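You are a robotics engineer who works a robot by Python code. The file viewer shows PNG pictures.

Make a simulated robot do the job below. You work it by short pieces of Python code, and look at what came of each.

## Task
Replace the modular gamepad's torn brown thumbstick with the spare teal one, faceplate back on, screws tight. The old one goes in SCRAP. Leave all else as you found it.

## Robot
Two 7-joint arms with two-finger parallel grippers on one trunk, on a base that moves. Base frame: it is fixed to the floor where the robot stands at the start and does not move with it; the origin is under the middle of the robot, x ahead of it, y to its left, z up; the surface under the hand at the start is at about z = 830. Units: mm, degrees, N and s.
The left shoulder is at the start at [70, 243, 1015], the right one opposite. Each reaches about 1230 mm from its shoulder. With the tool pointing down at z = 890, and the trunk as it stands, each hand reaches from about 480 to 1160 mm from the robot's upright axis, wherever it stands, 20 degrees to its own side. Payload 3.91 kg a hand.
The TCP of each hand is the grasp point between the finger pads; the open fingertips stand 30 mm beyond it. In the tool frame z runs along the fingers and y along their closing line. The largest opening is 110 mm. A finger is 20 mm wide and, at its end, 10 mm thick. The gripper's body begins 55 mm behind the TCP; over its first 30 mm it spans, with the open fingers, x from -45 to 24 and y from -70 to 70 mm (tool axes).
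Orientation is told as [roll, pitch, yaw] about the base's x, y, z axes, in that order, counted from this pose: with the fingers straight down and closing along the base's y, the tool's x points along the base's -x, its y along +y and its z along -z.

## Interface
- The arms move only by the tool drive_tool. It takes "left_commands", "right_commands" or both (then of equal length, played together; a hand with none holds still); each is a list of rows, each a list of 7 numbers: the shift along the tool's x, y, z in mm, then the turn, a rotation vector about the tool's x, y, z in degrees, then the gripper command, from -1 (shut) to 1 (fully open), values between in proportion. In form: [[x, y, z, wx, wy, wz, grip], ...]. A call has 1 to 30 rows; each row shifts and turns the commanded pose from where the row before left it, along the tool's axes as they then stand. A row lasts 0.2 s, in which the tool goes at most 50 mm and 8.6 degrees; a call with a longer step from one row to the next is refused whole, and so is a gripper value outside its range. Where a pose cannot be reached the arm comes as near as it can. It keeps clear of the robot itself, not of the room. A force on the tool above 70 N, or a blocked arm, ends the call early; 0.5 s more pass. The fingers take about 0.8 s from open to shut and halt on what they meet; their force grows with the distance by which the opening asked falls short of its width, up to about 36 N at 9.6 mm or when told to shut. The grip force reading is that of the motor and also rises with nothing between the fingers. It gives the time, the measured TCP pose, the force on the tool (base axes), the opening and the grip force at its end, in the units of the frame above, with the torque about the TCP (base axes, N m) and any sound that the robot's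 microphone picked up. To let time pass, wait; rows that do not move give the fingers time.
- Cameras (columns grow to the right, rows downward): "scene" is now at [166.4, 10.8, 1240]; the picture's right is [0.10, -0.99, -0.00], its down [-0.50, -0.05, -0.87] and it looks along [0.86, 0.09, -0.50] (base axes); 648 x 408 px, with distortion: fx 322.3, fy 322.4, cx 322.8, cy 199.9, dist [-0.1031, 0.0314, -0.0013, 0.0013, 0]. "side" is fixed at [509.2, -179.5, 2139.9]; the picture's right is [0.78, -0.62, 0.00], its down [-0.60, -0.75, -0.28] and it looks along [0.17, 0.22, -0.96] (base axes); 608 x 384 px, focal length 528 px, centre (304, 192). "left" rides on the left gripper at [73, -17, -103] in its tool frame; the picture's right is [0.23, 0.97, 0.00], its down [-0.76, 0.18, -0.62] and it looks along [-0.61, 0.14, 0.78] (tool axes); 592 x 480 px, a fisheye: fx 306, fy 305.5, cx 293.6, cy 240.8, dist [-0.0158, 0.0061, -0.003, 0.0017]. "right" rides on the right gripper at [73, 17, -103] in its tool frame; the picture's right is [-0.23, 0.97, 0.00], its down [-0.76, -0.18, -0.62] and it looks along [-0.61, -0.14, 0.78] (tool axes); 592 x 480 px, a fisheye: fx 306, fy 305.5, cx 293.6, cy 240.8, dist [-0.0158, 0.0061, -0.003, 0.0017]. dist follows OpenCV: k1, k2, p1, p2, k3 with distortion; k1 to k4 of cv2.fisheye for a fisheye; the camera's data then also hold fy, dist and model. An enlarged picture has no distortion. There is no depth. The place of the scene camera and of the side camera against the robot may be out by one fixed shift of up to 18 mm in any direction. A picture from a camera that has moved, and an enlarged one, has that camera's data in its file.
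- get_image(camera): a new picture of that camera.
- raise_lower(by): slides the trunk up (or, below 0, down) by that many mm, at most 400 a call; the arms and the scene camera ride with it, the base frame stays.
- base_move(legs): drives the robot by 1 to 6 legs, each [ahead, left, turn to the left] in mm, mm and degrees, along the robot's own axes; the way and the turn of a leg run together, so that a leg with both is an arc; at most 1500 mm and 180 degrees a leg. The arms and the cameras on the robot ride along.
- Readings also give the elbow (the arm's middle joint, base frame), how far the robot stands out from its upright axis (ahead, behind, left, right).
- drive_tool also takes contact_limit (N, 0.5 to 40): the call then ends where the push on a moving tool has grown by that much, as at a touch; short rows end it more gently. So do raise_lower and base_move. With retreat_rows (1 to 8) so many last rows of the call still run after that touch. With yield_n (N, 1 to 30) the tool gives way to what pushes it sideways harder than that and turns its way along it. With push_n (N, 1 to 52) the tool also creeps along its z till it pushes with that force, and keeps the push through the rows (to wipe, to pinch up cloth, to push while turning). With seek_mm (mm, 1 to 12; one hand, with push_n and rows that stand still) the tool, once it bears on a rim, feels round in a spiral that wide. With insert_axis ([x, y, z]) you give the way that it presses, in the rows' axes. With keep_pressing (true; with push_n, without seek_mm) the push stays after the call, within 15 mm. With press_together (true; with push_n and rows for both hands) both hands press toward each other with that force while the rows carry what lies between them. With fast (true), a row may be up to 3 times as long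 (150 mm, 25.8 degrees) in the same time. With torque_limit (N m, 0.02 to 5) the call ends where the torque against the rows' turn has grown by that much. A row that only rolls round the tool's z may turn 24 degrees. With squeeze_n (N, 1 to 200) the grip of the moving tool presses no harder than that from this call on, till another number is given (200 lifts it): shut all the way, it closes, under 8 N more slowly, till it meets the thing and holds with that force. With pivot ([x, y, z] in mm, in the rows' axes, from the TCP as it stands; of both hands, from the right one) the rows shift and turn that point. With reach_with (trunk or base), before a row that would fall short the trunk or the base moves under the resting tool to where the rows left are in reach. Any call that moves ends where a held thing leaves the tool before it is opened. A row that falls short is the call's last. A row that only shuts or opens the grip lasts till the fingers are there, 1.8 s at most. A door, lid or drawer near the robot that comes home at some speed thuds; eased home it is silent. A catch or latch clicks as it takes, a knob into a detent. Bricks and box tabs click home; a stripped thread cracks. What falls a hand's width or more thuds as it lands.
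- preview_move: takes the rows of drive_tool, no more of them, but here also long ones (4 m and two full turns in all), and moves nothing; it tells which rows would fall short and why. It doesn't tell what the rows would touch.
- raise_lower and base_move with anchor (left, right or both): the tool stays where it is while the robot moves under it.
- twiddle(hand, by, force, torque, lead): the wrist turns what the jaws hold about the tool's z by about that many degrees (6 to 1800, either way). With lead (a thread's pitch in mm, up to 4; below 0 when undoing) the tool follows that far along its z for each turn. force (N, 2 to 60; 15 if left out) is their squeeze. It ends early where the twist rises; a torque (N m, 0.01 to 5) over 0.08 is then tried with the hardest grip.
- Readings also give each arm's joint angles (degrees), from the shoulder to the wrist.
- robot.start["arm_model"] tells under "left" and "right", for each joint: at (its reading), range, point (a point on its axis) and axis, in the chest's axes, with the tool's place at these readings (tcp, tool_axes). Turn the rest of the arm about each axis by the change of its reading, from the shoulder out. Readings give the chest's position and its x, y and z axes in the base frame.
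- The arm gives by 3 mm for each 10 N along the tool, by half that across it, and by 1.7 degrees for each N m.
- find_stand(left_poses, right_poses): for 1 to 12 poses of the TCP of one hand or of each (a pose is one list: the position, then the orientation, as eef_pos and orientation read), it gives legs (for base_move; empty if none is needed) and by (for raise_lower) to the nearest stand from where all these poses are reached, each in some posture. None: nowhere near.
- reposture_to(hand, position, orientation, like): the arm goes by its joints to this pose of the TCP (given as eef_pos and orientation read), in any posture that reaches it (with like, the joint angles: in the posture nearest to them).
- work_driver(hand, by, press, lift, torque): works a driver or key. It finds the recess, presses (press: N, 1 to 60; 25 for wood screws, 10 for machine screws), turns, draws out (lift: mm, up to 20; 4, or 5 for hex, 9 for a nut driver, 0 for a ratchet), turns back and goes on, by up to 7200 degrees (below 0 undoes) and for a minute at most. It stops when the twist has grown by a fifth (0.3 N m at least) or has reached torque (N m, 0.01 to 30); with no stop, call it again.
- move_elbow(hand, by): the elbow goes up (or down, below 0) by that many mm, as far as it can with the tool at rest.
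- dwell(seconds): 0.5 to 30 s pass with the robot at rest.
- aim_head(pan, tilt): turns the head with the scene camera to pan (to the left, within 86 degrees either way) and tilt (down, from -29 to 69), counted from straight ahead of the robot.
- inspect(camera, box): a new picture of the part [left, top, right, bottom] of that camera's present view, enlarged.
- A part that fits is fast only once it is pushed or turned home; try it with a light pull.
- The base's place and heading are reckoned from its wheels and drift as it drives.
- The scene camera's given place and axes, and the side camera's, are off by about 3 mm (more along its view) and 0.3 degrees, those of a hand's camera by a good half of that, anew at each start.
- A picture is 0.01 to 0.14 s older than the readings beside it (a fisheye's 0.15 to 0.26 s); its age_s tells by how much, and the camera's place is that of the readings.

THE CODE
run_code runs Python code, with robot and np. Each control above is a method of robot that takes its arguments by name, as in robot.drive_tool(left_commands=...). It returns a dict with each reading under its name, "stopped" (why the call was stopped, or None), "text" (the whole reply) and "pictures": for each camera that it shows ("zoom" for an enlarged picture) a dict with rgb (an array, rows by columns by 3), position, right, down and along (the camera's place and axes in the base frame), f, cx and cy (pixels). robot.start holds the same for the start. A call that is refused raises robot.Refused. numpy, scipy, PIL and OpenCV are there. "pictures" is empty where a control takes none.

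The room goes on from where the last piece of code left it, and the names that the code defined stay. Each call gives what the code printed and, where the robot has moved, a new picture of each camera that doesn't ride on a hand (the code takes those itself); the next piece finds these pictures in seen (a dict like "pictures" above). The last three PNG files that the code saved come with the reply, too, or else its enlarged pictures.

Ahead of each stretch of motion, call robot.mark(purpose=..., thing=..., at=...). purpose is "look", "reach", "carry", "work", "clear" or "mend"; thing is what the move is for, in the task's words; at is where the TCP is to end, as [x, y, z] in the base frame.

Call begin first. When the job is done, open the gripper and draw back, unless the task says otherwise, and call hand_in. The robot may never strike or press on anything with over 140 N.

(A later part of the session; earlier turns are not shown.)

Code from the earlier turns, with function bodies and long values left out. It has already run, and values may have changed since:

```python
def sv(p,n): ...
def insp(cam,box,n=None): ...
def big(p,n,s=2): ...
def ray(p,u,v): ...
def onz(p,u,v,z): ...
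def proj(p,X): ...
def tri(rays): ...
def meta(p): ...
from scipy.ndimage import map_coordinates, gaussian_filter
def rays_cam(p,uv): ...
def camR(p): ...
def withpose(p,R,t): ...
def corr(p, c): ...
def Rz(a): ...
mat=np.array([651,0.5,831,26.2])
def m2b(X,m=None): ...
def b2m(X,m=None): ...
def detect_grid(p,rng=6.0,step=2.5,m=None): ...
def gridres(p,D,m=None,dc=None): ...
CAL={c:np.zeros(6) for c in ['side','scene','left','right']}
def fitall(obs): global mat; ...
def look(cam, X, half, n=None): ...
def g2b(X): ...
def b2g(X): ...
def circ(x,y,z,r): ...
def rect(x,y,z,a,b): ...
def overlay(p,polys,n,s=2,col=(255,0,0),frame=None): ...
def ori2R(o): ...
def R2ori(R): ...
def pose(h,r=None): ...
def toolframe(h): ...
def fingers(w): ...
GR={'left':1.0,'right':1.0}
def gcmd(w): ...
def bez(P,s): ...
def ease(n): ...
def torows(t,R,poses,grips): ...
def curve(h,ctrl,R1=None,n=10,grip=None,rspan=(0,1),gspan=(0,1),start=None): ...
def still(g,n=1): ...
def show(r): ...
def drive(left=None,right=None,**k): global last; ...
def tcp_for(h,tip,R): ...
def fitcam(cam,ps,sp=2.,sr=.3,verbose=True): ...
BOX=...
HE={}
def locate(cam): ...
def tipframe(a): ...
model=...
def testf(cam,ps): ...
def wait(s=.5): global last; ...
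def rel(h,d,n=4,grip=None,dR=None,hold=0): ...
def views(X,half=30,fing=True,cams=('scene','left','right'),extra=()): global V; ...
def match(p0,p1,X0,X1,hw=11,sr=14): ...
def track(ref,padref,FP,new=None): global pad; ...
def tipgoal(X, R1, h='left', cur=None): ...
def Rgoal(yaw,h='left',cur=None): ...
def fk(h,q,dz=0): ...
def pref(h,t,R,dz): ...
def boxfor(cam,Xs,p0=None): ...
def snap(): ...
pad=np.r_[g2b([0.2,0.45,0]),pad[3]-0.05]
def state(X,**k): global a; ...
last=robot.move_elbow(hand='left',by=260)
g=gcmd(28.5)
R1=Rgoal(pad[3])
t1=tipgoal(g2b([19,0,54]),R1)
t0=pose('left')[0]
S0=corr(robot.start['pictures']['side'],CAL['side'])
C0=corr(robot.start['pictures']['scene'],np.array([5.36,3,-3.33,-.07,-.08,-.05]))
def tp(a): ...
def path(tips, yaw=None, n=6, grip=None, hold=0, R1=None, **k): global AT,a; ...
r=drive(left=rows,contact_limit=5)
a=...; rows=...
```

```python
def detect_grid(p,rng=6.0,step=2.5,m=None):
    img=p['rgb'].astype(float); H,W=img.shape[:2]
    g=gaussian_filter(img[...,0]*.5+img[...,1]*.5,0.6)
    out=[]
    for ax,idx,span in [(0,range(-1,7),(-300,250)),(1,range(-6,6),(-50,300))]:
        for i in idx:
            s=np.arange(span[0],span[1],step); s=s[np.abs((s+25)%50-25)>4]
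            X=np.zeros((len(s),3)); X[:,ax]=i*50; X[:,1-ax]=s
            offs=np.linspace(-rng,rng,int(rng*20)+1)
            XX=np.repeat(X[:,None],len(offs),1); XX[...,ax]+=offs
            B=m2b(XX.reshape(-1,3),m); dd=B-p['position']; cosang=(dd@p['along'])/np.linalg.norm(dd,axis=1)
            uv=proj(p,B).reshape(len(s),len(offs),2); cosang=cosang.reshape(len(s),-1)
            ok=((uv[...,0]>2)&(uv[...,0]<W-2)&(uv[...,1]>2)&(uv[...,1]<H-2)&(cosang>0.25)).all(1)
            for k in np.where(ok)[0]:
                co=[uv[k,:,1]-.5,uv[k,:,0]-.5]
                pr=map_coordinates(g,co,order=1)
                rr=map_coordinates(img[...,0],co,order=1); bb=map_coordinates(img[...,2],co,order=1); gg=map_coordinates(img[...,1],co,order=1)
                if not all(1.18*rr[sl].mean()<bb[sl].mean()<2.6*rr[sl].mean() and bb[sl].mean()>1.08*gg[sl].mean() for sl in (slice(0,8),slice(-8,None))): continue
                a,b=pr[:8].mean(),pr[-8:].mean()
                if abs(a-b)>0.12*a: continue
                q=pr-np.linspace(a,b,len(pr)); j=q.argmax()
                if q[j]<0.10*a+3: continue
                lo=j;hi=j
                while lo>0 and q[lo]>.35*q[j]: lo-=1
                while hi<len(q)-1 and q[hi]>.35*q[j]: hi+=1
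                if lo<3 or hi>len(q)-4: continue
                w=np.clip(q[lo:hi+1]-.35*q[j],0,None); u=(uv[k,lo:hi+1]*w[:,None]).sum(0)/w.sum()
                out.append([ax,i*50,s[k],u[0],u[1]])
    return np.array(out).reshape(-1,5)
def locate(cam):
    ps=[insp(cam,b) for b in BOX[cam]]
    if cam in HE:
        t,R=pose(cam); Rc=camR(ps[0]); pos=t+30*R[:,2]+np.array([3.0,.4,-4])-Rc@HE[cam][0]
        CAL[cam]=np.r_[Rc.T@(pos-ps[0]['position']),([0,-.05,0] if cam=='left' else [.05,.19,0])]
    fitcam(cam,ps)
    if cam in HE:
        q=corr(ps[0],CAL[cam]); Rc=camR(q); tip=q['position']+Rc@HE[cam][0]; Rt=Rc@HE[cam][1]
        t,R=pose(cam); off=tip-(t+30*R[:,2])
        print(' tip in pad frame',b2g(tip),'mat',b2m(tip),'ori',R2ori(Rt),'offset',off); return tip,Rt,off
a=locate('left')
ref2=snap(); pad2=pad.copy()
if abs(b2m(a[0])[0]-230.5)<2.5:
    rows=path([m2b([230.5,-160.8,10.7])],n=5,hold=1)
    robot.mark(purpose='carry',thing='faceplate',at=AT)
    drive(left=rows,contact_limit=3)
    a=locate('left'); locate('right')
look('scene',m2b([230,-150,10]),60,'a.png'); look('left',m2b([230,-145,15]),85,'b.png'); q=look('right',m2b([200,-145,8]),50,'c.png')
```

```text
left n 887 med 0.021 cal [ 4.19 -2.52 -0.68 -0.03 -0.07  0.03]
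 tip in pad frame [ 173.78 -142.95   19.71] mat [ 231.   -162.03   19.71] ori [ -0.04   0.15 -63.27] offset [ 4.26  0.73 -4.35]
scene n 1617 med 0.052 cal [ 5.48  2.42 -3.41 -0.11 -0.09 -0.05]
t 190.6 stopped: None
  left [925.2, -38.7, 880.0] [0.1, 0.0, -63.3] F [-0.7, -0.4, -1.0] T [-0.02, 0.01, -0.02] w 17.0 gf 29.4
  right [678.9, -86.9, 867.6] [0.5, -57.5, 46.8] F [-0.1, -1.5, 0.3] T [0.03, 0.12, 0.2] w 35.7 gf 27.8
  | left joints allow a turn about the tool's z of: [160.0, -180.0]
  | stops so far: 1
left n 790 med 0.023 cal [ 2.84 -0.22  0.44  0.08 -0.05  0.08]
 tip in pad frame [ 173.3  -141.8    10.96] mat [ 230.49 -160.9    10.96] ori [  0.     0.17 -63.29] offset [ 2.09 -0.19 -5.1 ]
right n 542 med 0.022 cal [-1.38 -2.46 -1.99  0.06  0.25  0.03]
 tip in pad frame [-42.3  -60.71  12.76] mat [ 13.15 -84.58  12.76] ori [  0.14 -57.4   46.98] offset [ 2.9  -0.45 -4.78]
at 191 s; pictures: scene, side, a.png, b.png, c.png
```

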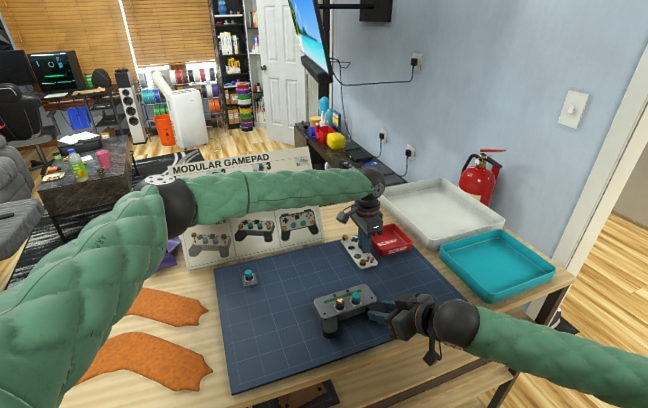

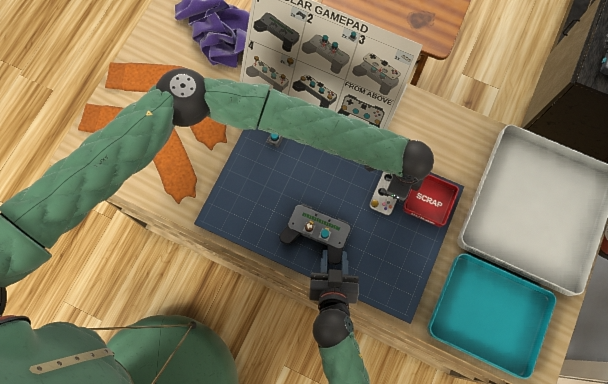

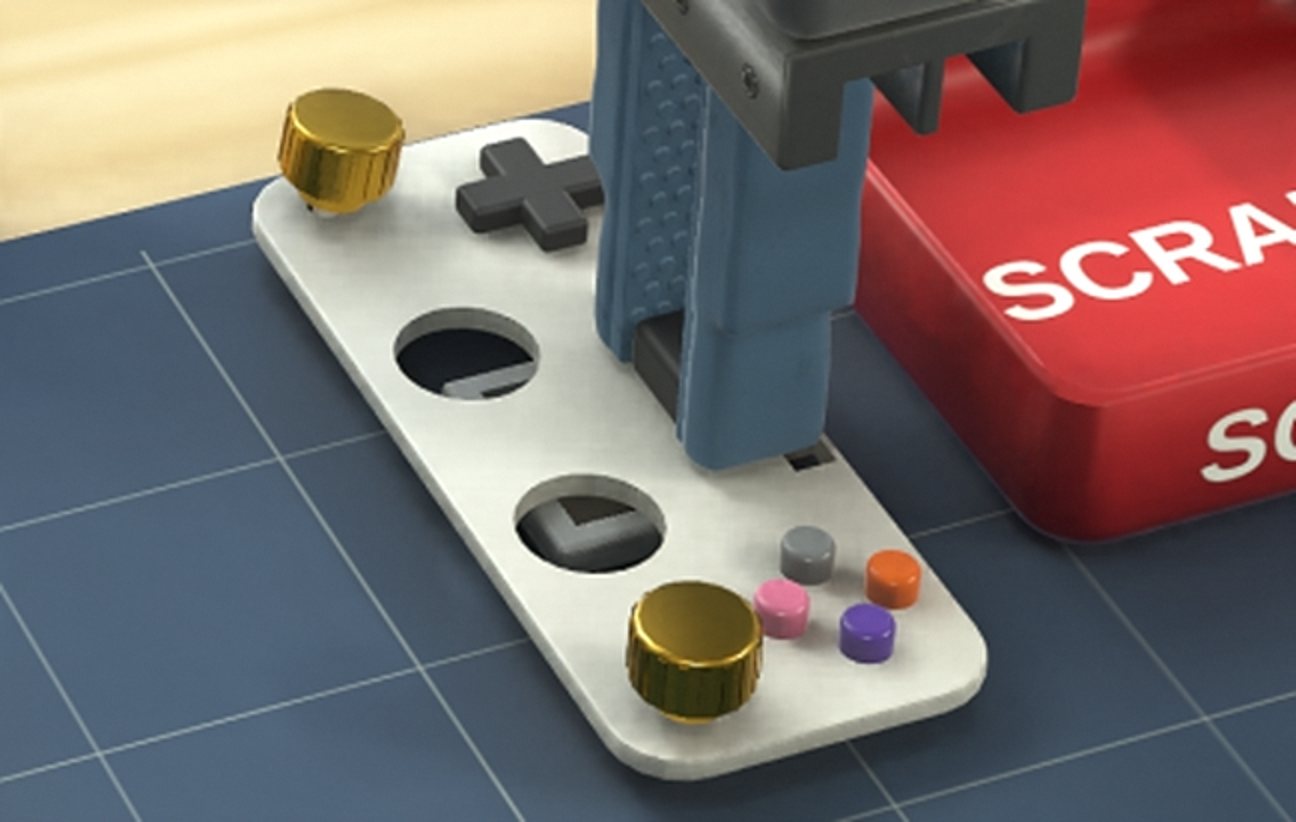

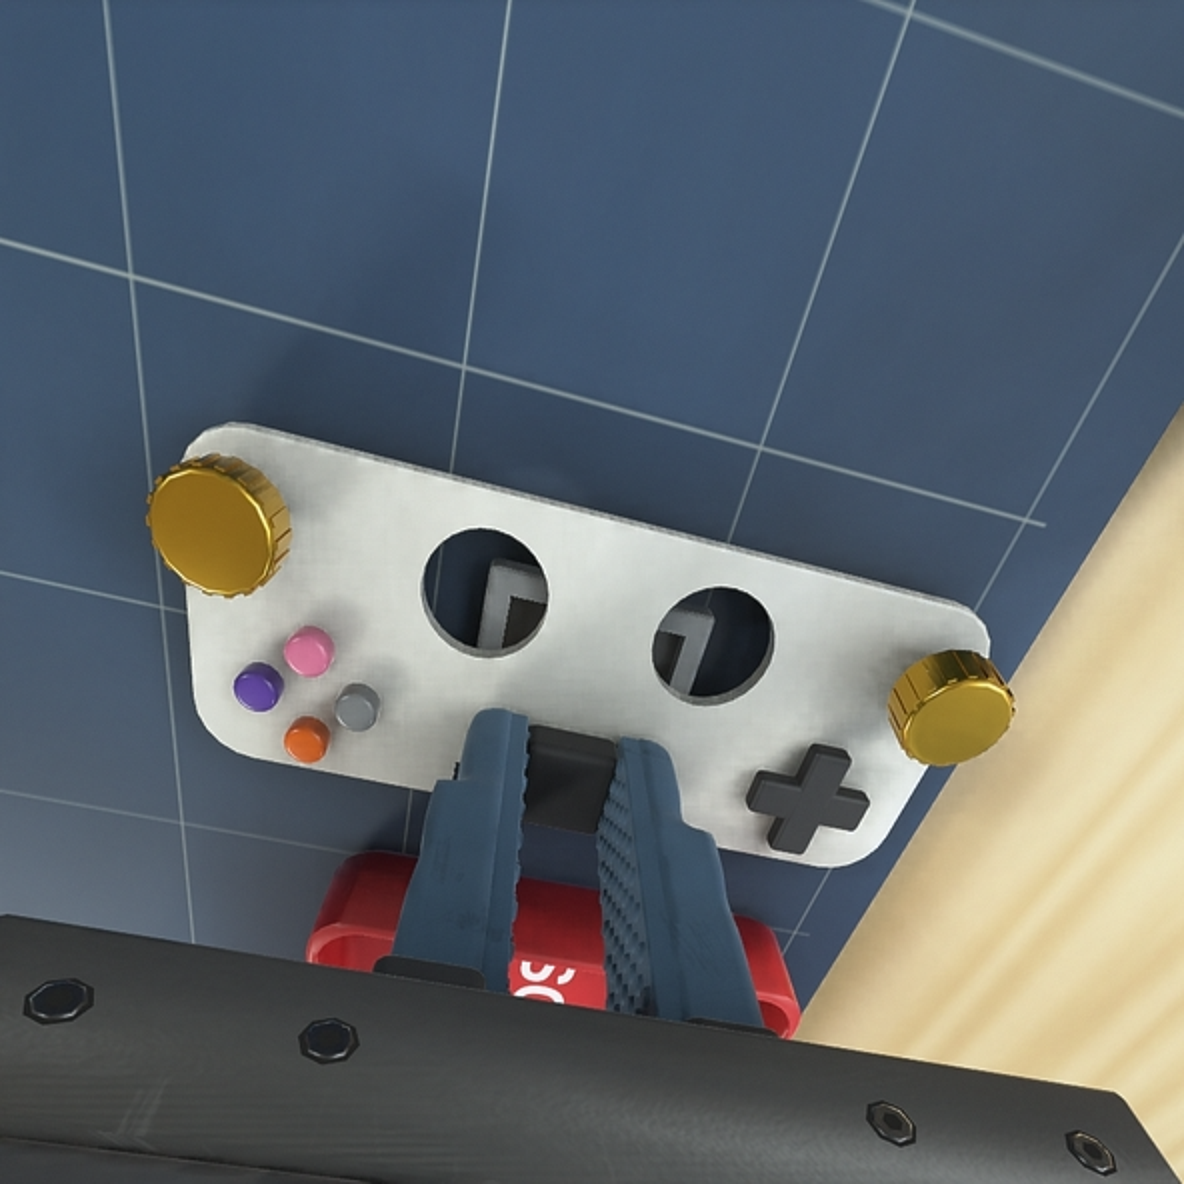

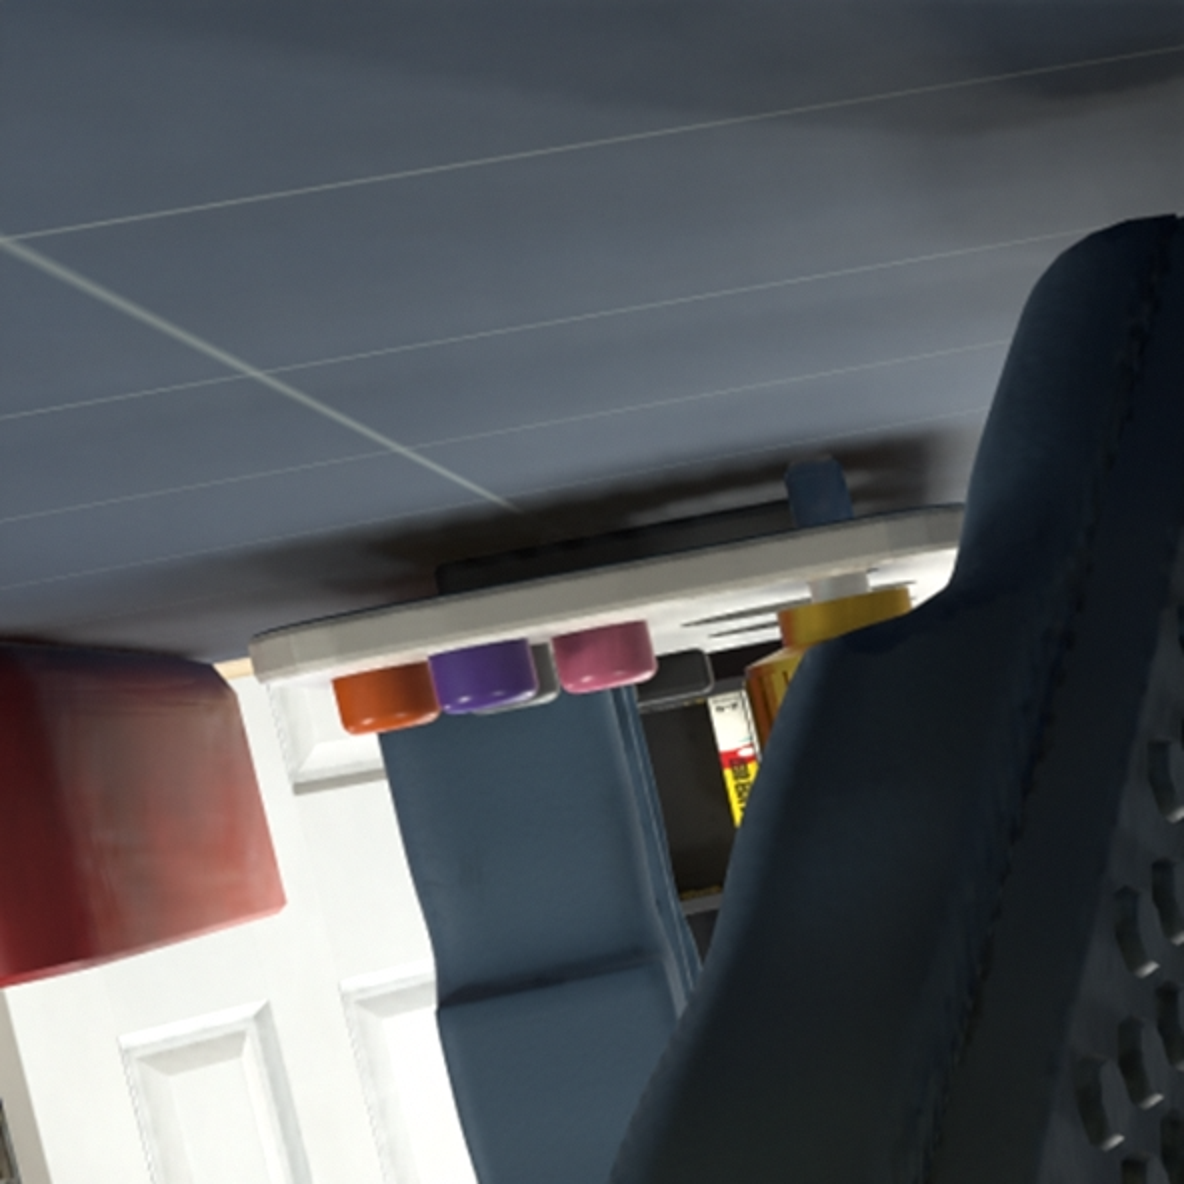

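```python
g=gcmd(29.5)
rows=path([a[0]+[0,0,-0.3]],n=1)+still(g,2)
robot.mark(purpose='clear',thing='faceplate',at=AT)
drive(left=rows)
look('scene',m2b([230,-150,10]),60,'a.png'); q=look('left',m2b([230,-145,15]),85,'b.png')
def body(z=26.6): 
    o=[circ(-16,s*62,z,2.8) for s in (1,-1)]+[rect(-11,s*21,z,12.3,12.3) for s in (1,-1)]+[rect(4.3,s*21,z,3,5.3) for s in (1,-1)]+[circ(-11,s*21,47.3,10) for s in (1,-1)]+[rect(27,s*18,z,3,3) for s in(1,-1)]
    return o
fitcam('side',[insp('side',b) for b in [[200,150,310,250],[280,190,390,290],[350,200,450,310],[300,160,390,220]]])
qs=look('side',g2b([0,0,28]),52); overlay(qs,body(),'c.png')
```

```text
t 191.5 stopped: None
  left [924.0, -38.5, 877.2] [0.1, 0.1, -63.3] F [0.9, -0.3, 0.4] T [0.01, 0.03, -0.01] w 29.8 gf 0.1
  right [678.9, -86.9, 867.6] [0.5, -57.5, 46.8] F [-1.4, -0.3, 0.9] T [0.05, 0.04, 0.15] w 35.7 gf 27.5
  | left_mean force: [0.04, -0.19, 0.2]
  | right_mean force: [-0.67, -0.31, 0.17]
  | left joints allow a turn about the tool's z of: [160.0, -180.0]
  | stops so far: 1
side n 2675 med 0.041 cal [ 1.21  5.92 -1.33 -0.11  0.13  0.06]
at 192 s; pictures: scene, side, a.png, b.png, c.png
```

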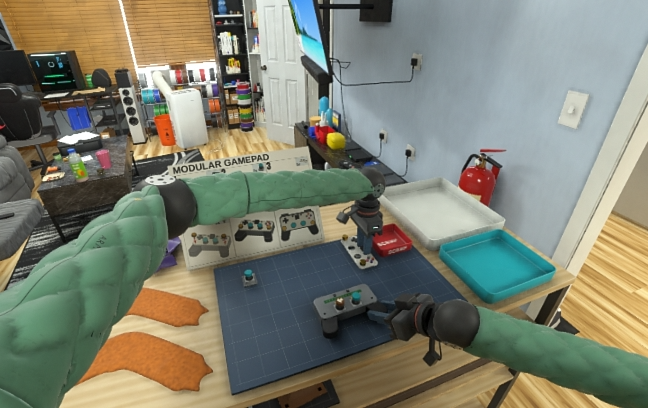

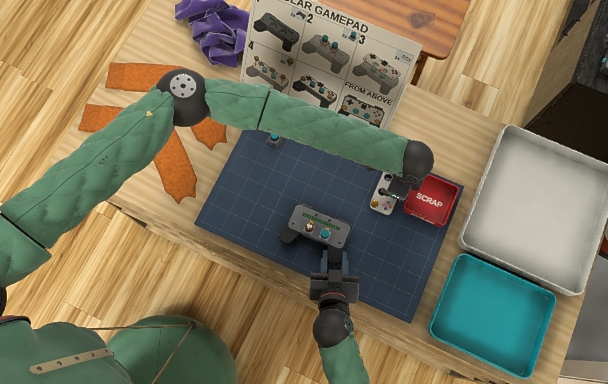

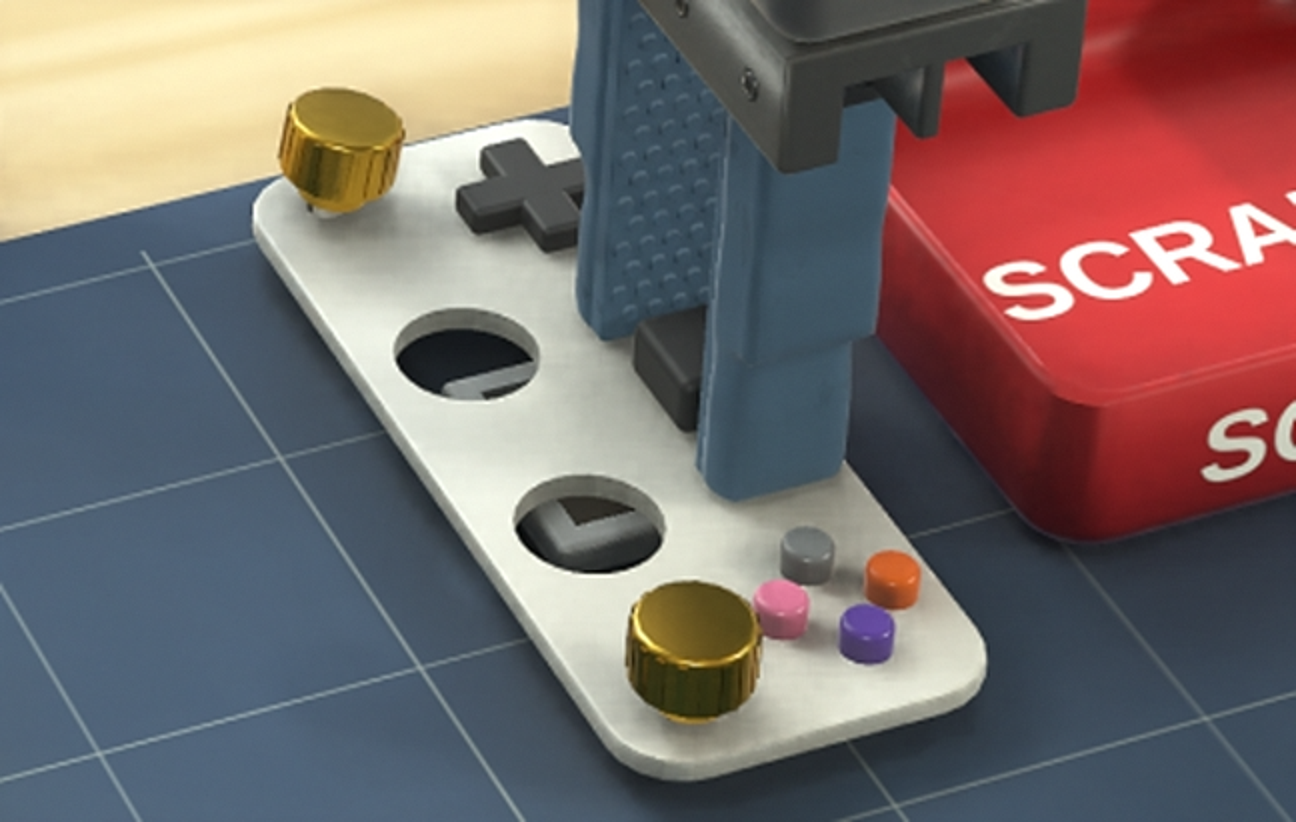

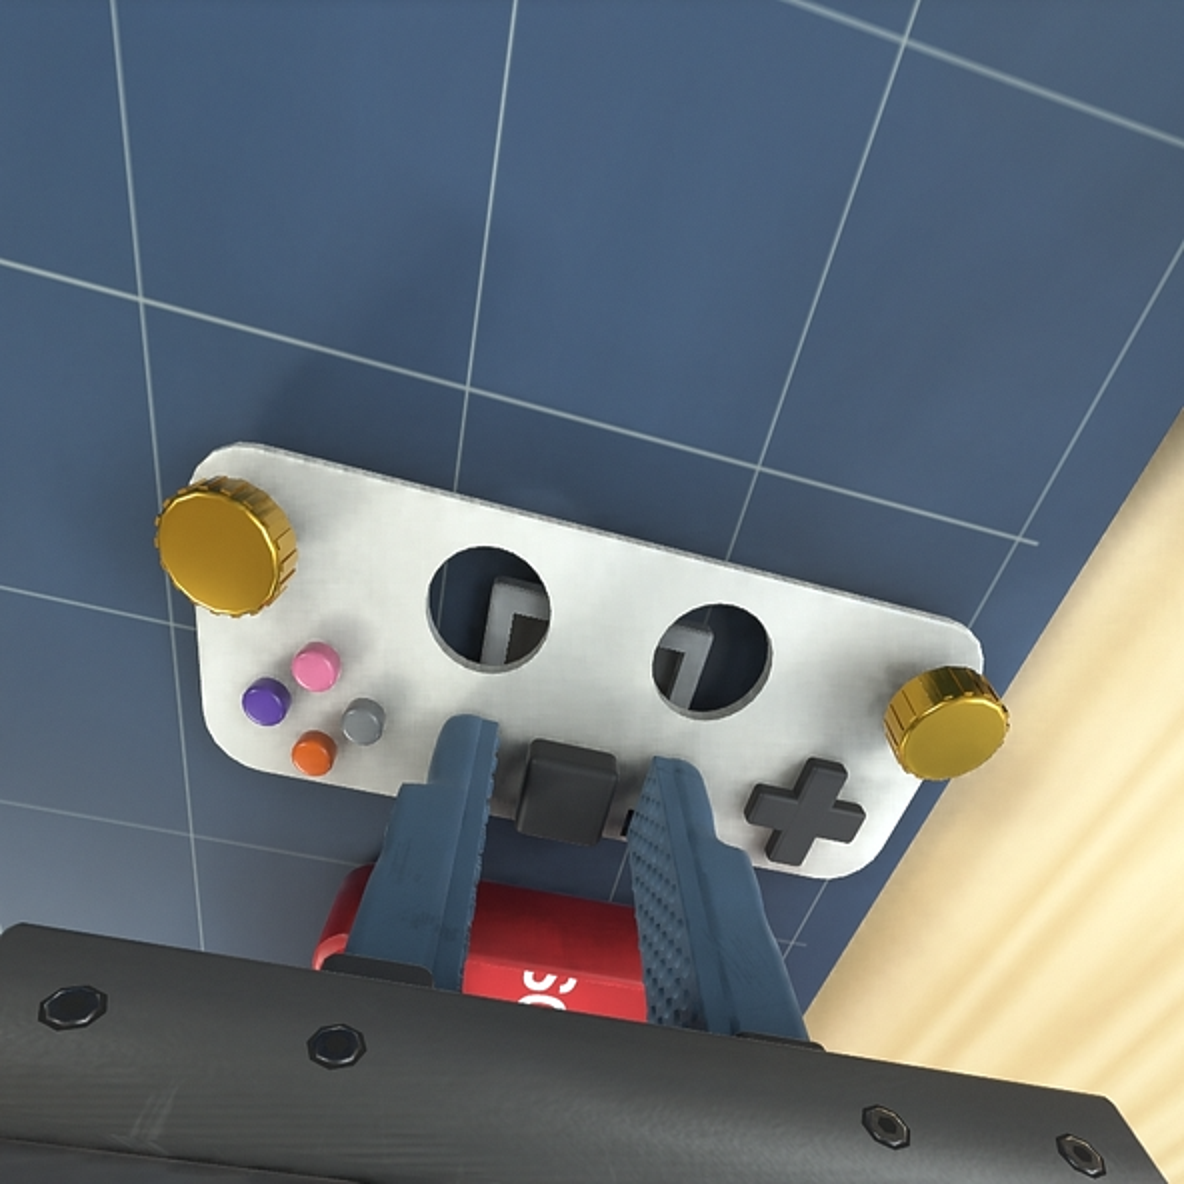

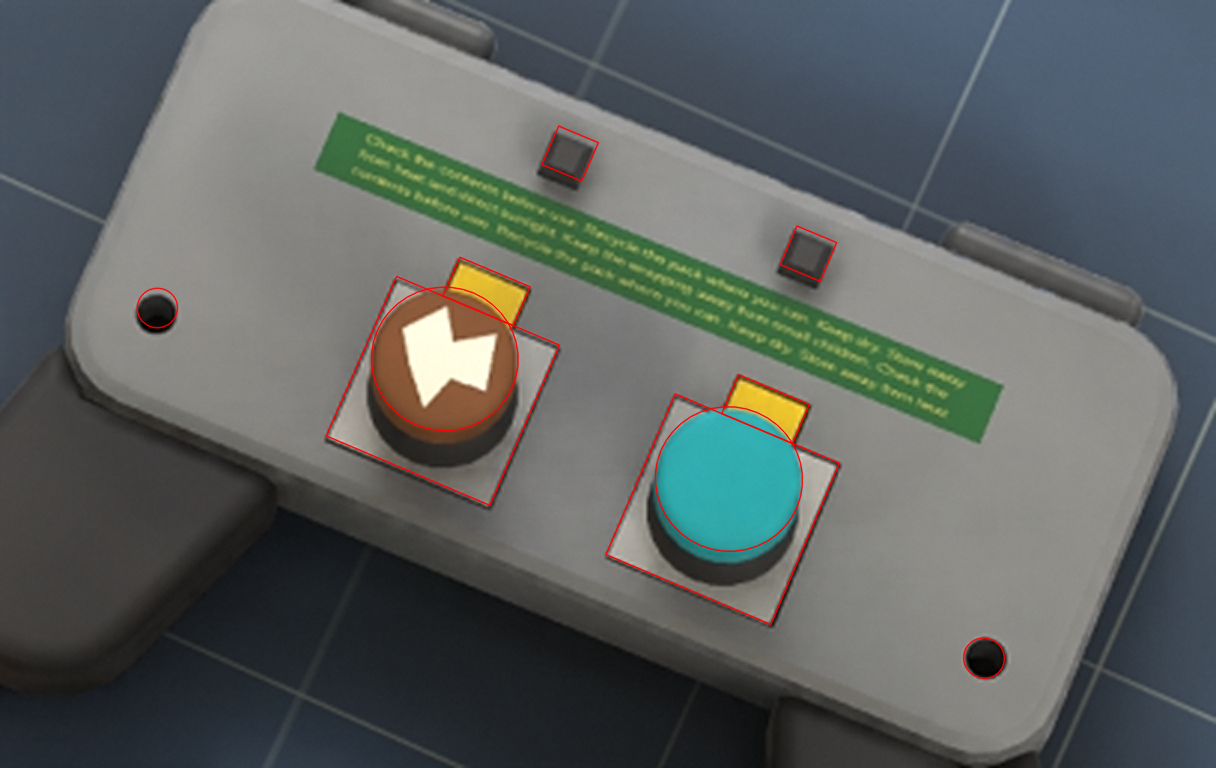

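```python
hl=onz(qs,156/2,313/2,pad[2]+26.6); hr=onz(qs,984.5/2,658/2,pad[2]+26.6); print(b2g(hl),b2g(hr))
yaw=np.degrees(np.arctan2(*(hl-hr)[[1,0]]))-90; c=(hl+hr)/2+Rz(yaw)@[16,0,0]; pad=np.r_[c[:2],pad[2],yaw]; print(pad)
ref2=snap(); pad2=pad.copy()
FB=[[-16,62,26.6],[-16,-62,26.6],[26,18,28],[26,-18,28],[19,50,26.6],[11,50,26.6],[19,-50,26.6],[11,-50,26.6],[-23,-9,26.6],[-23,-33,26.6],[1,-33,26.6],[-30,38,22],[32,70,26],[32,-70,26]]
GR['left']=g
T=g2b([-11,21,58])
rows=path([a[0]+[0,0,60],a[0]+[0,0,100],T+[0,0,60],T],pad[3],n=18,rspan=(.12,.95),hold=2)
robot.mark(purpose='reach',thing='torn brown thumbstick',at=AT)
drive(left=rows); print(last['left_elbow'])
modelP=model; model=body()
def state(X,**k):
    global a
    track(ref2,pad2,FB); locate('right'); a=locate('left'); views(X,**k)
state([-11,21,38],half=35)
```

```text
[-16.73  61.89  26.6 ] [-15.95 -62.06  26.6 ]
[707.39   4.59 833.93  28.42]
scene n 1604 med 0.051 cal [ 5.41  2.4  -3.38 -0.11 -0.09 -0.05]
t 195.6 stopped: None
  left [684.0, 17.6, 926.1] [0.3, -0.1, 28.2] F [0.0, -0.2, -0.1] T [-0.01, 0.02, -0.01] w 29.8 gf 0.1
  right [678.8, -86.8, 867.5] [0.4, -57.5, 46.8] F [-0.8, -0.3, 0.1] T [-0.07, -0.04, -0.14] w 35.7 gf 27.7
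  | left_mean force: [-0.11, 0.2, -0.09]
  | right_mean force: [-0.59, -0.83, 0.06]
  | left joints allow a turn about the tool's z of: [280.0, -60.0]
  | stops so far: 1
[548.7, 499.4, 1200.2]
scene n 1405 med 0.051 cal [ 5.39  2.34 -3.36 -0.12 -0.09 -0.06]
pad [707.34   4.66 833.93  28.43] moved [-2.    1.16  0.    1.64] n [7, 11] res 0.08
right n 506 med 0.015 cal [-1.33 -2.51 -2.14  0.07  0.23  0.03]
 tip in pad frame [-42.43 -60.44  12.75] mat [ 13.05 -84.49  12.75] ori [  0.11 -57.41  47.  ] offset [ 2.84 -0.48 -4.69]
left n 2126 med 0.021 cal [-2.24 -0.18 -0.8  -0.12 -0.04  0.1 ]
 tip in pad frame [-11.27  21.43  58.83] mat [41.86 -1.76 58.83] ori [ 0.06  0.04 28.28] offset [ 3.25  0.38 -3.34]
at 196 s; pictures: scene, side, a.png, b.png, c.png
```

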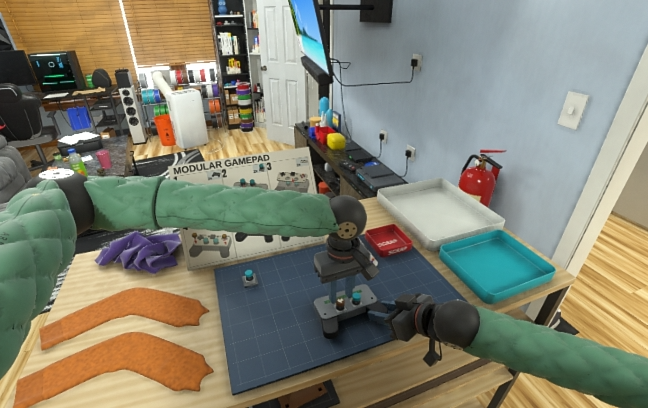

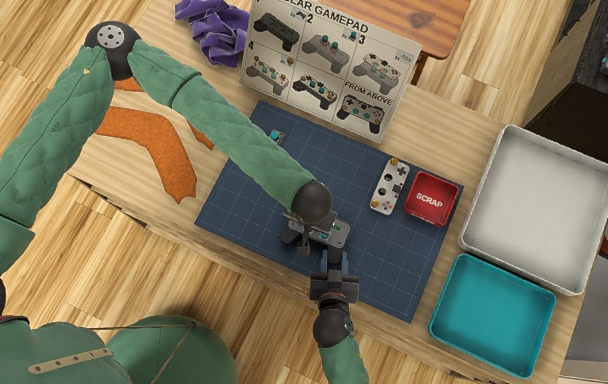

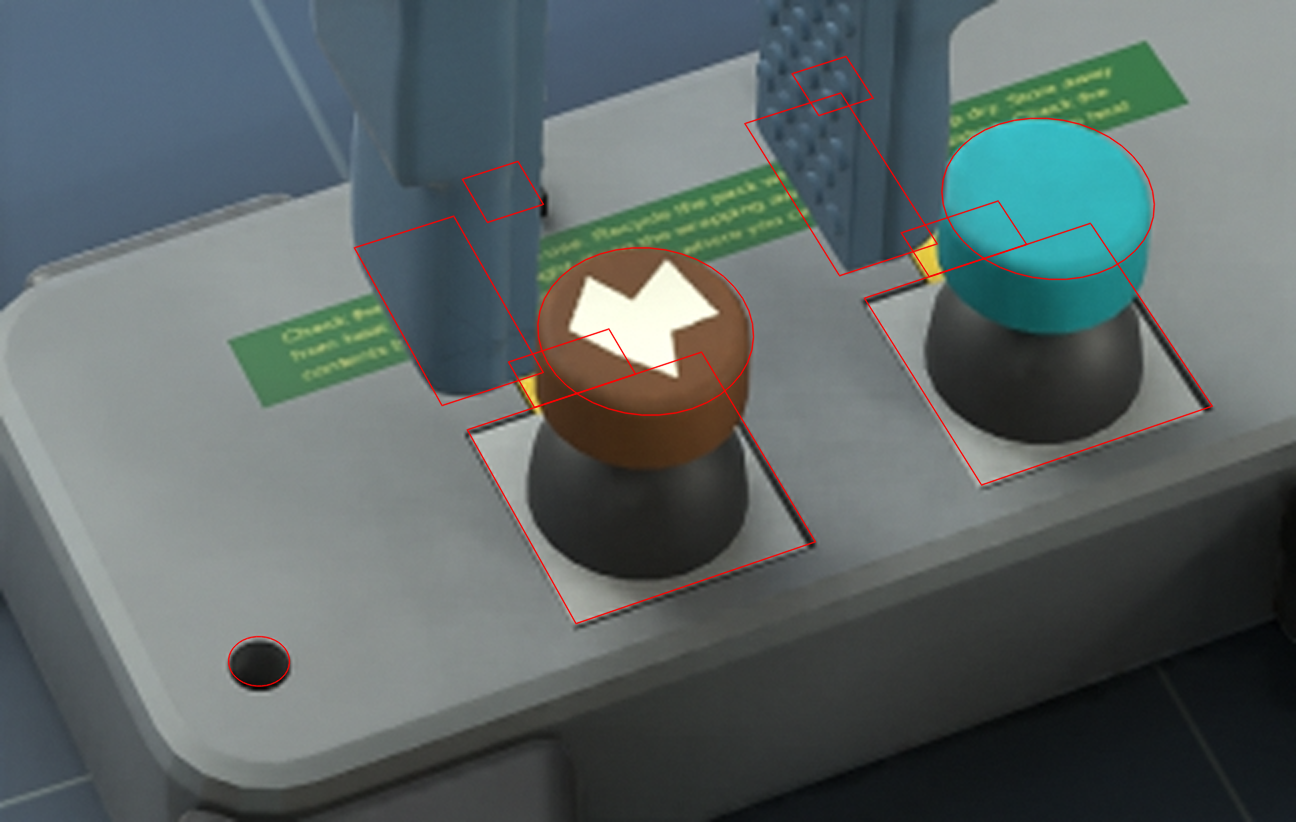

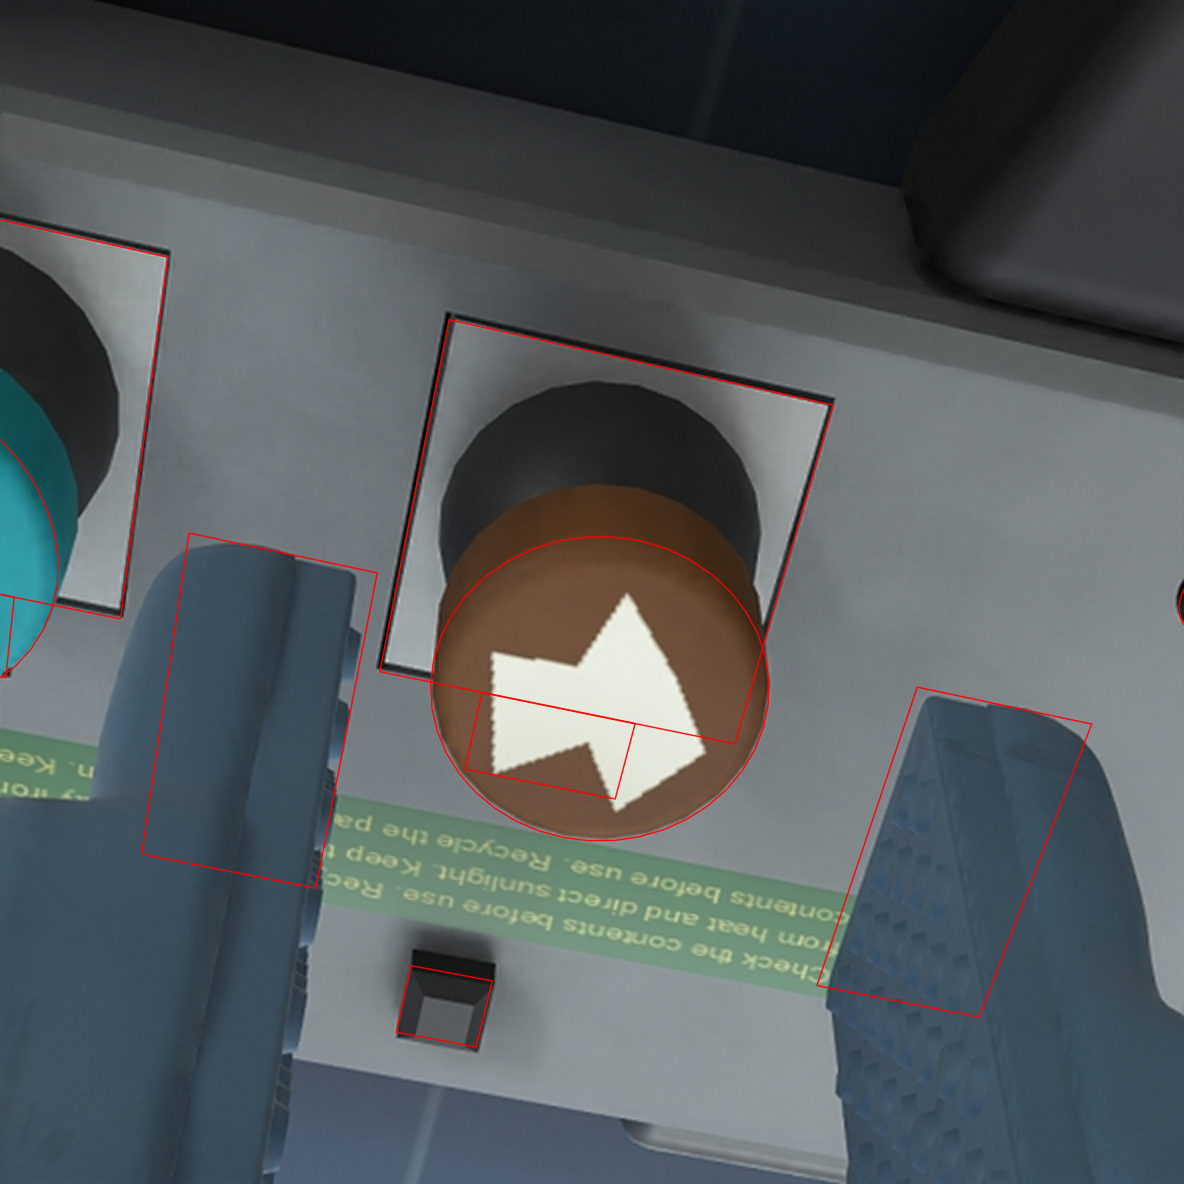

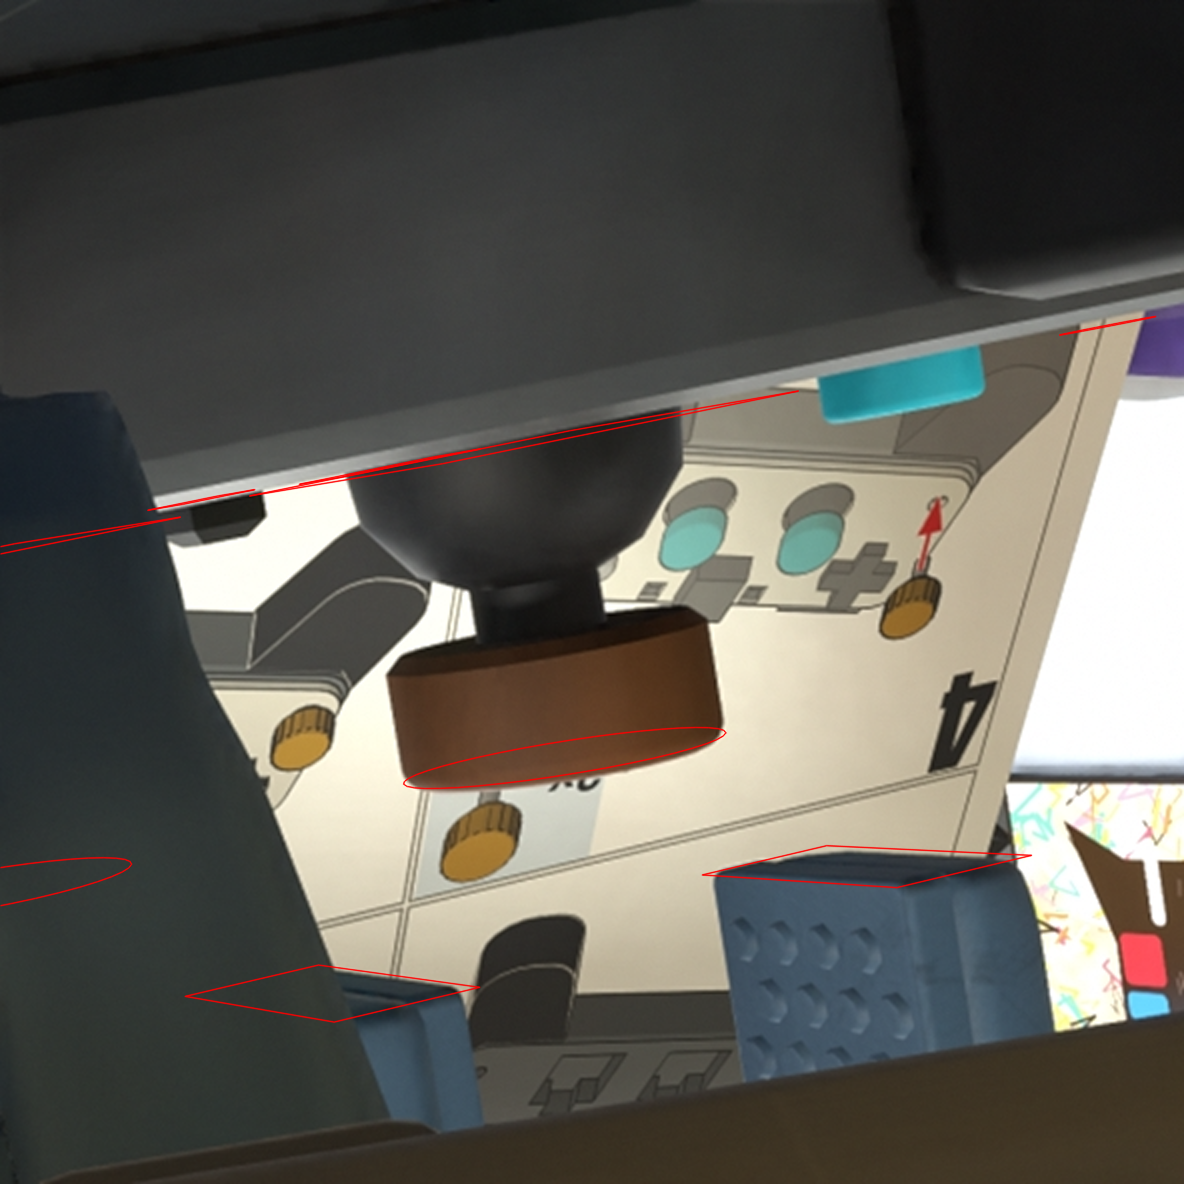

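```python
model=body(26.0)
rows=path([g2b([-11,21,50]),g2b([-11,21,37.5])],pad[3],n=4)
robot.mark(purpose='reach',thing='torn brown thumbstick',at=AT)
drive(left=rows+still(-1,3),squeeze_n=30); GR['left']=-1
a=locate('left'); aB=a; brownZ=corr(insp('left',[250,170,350,270]),CAL['left'])
rows=path([a[0]+[0,0,5]],n=4,hold=2)
robot.mark(purpose='work',thing='torn brown thumbstick',at=AT)
drive(left=rows,contact_limit=20)
state([-11,21,35],half=40)
```

```text
t 197.8 stopped: None
  left [683.3, 17.3, 906.5] [0.0, 0.3, 28.7] F [-0.3, -0.3, 0.1] T [0.02, 0.08, -0.01] w 18.6 gf 28.0
  right [678.9, -86.8, 867.5] [0.5, -57.6, 46.7] F [-0.6, -1.4, 0.4] T [-0.01, 0.0, 0.04] w 35.7 gf 28.4
  | left_mean force: [-0.19, -0.2, 0.34]
  | right_mean force: [-0.73, -0.67, 0.02]
  | left joints allow a turn about the tool's z of: [280.0, -60.0]
  | stops so far: 1
left n 1581 med 0.021 cal [-1.52 -1.25  0.25  0.02 -0.04 -0.01]
 tip in pad frame [-11.58  21.65  37.51] mat [41.55 -1.56 37.51] ori [-0.13  0.33 28.71] offset [ 3.69  0.96 -5.05]
t 199.2 stopped: None
  left [683.7, 18.0, 908.4] [0.0, 0.3, 28.7] F [-0.3, -0.4, 0.0] T [0.0, 0.0, 0.0] w 18.6 gf 27.6
  right [678.9, -86.8, 867.5] [0.5, -57.6, 46.7] F [-0.4, -0.7, -0.3] T [-0.01, 0.08, 0.15] w 35.7 gf 27.5
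  | left_mean force: [-0.41, 0.1, -0.62]
  | right_mean force: [-0.73, -0.83, 0.15]
  | left joints allow a turn about the tool's z of: [280.0, -60.0]
  | stops so far: 1
scene n 1348 med 0.05 cal [ 5.4   2.22 -3.39 -0.12 -0.09 -0.05]
pad [707.31   4.66 833.93  28.48] moved [-2.03  1.16  0.    1.68] n [7, 10] res 0.08
right n 512 med 0.015 cal [-1.29 -2.43 -2.04  0.07  0.23  0.03]
 tip in pad frame [-42.43 -60.44  12.76] mat [ 13.07 -84.51  12.76] ori [  0.08 -57.38  47.04] offset [ 2.75 -0.51 -4.74]
left n 1725 med 0.021 cal [-1.34 -0.47  0.9   0.06 -0.09  0.  ]
 tip in pad frame [-10.91  21.58  41.32] mat [42.18 -1.6  41.32] ori [-0.13  0.3  28.71] offset [ 3.87  0.51 -3.15]
at 199 s; pictures: scene, side, a.png, b.png, c.png
```

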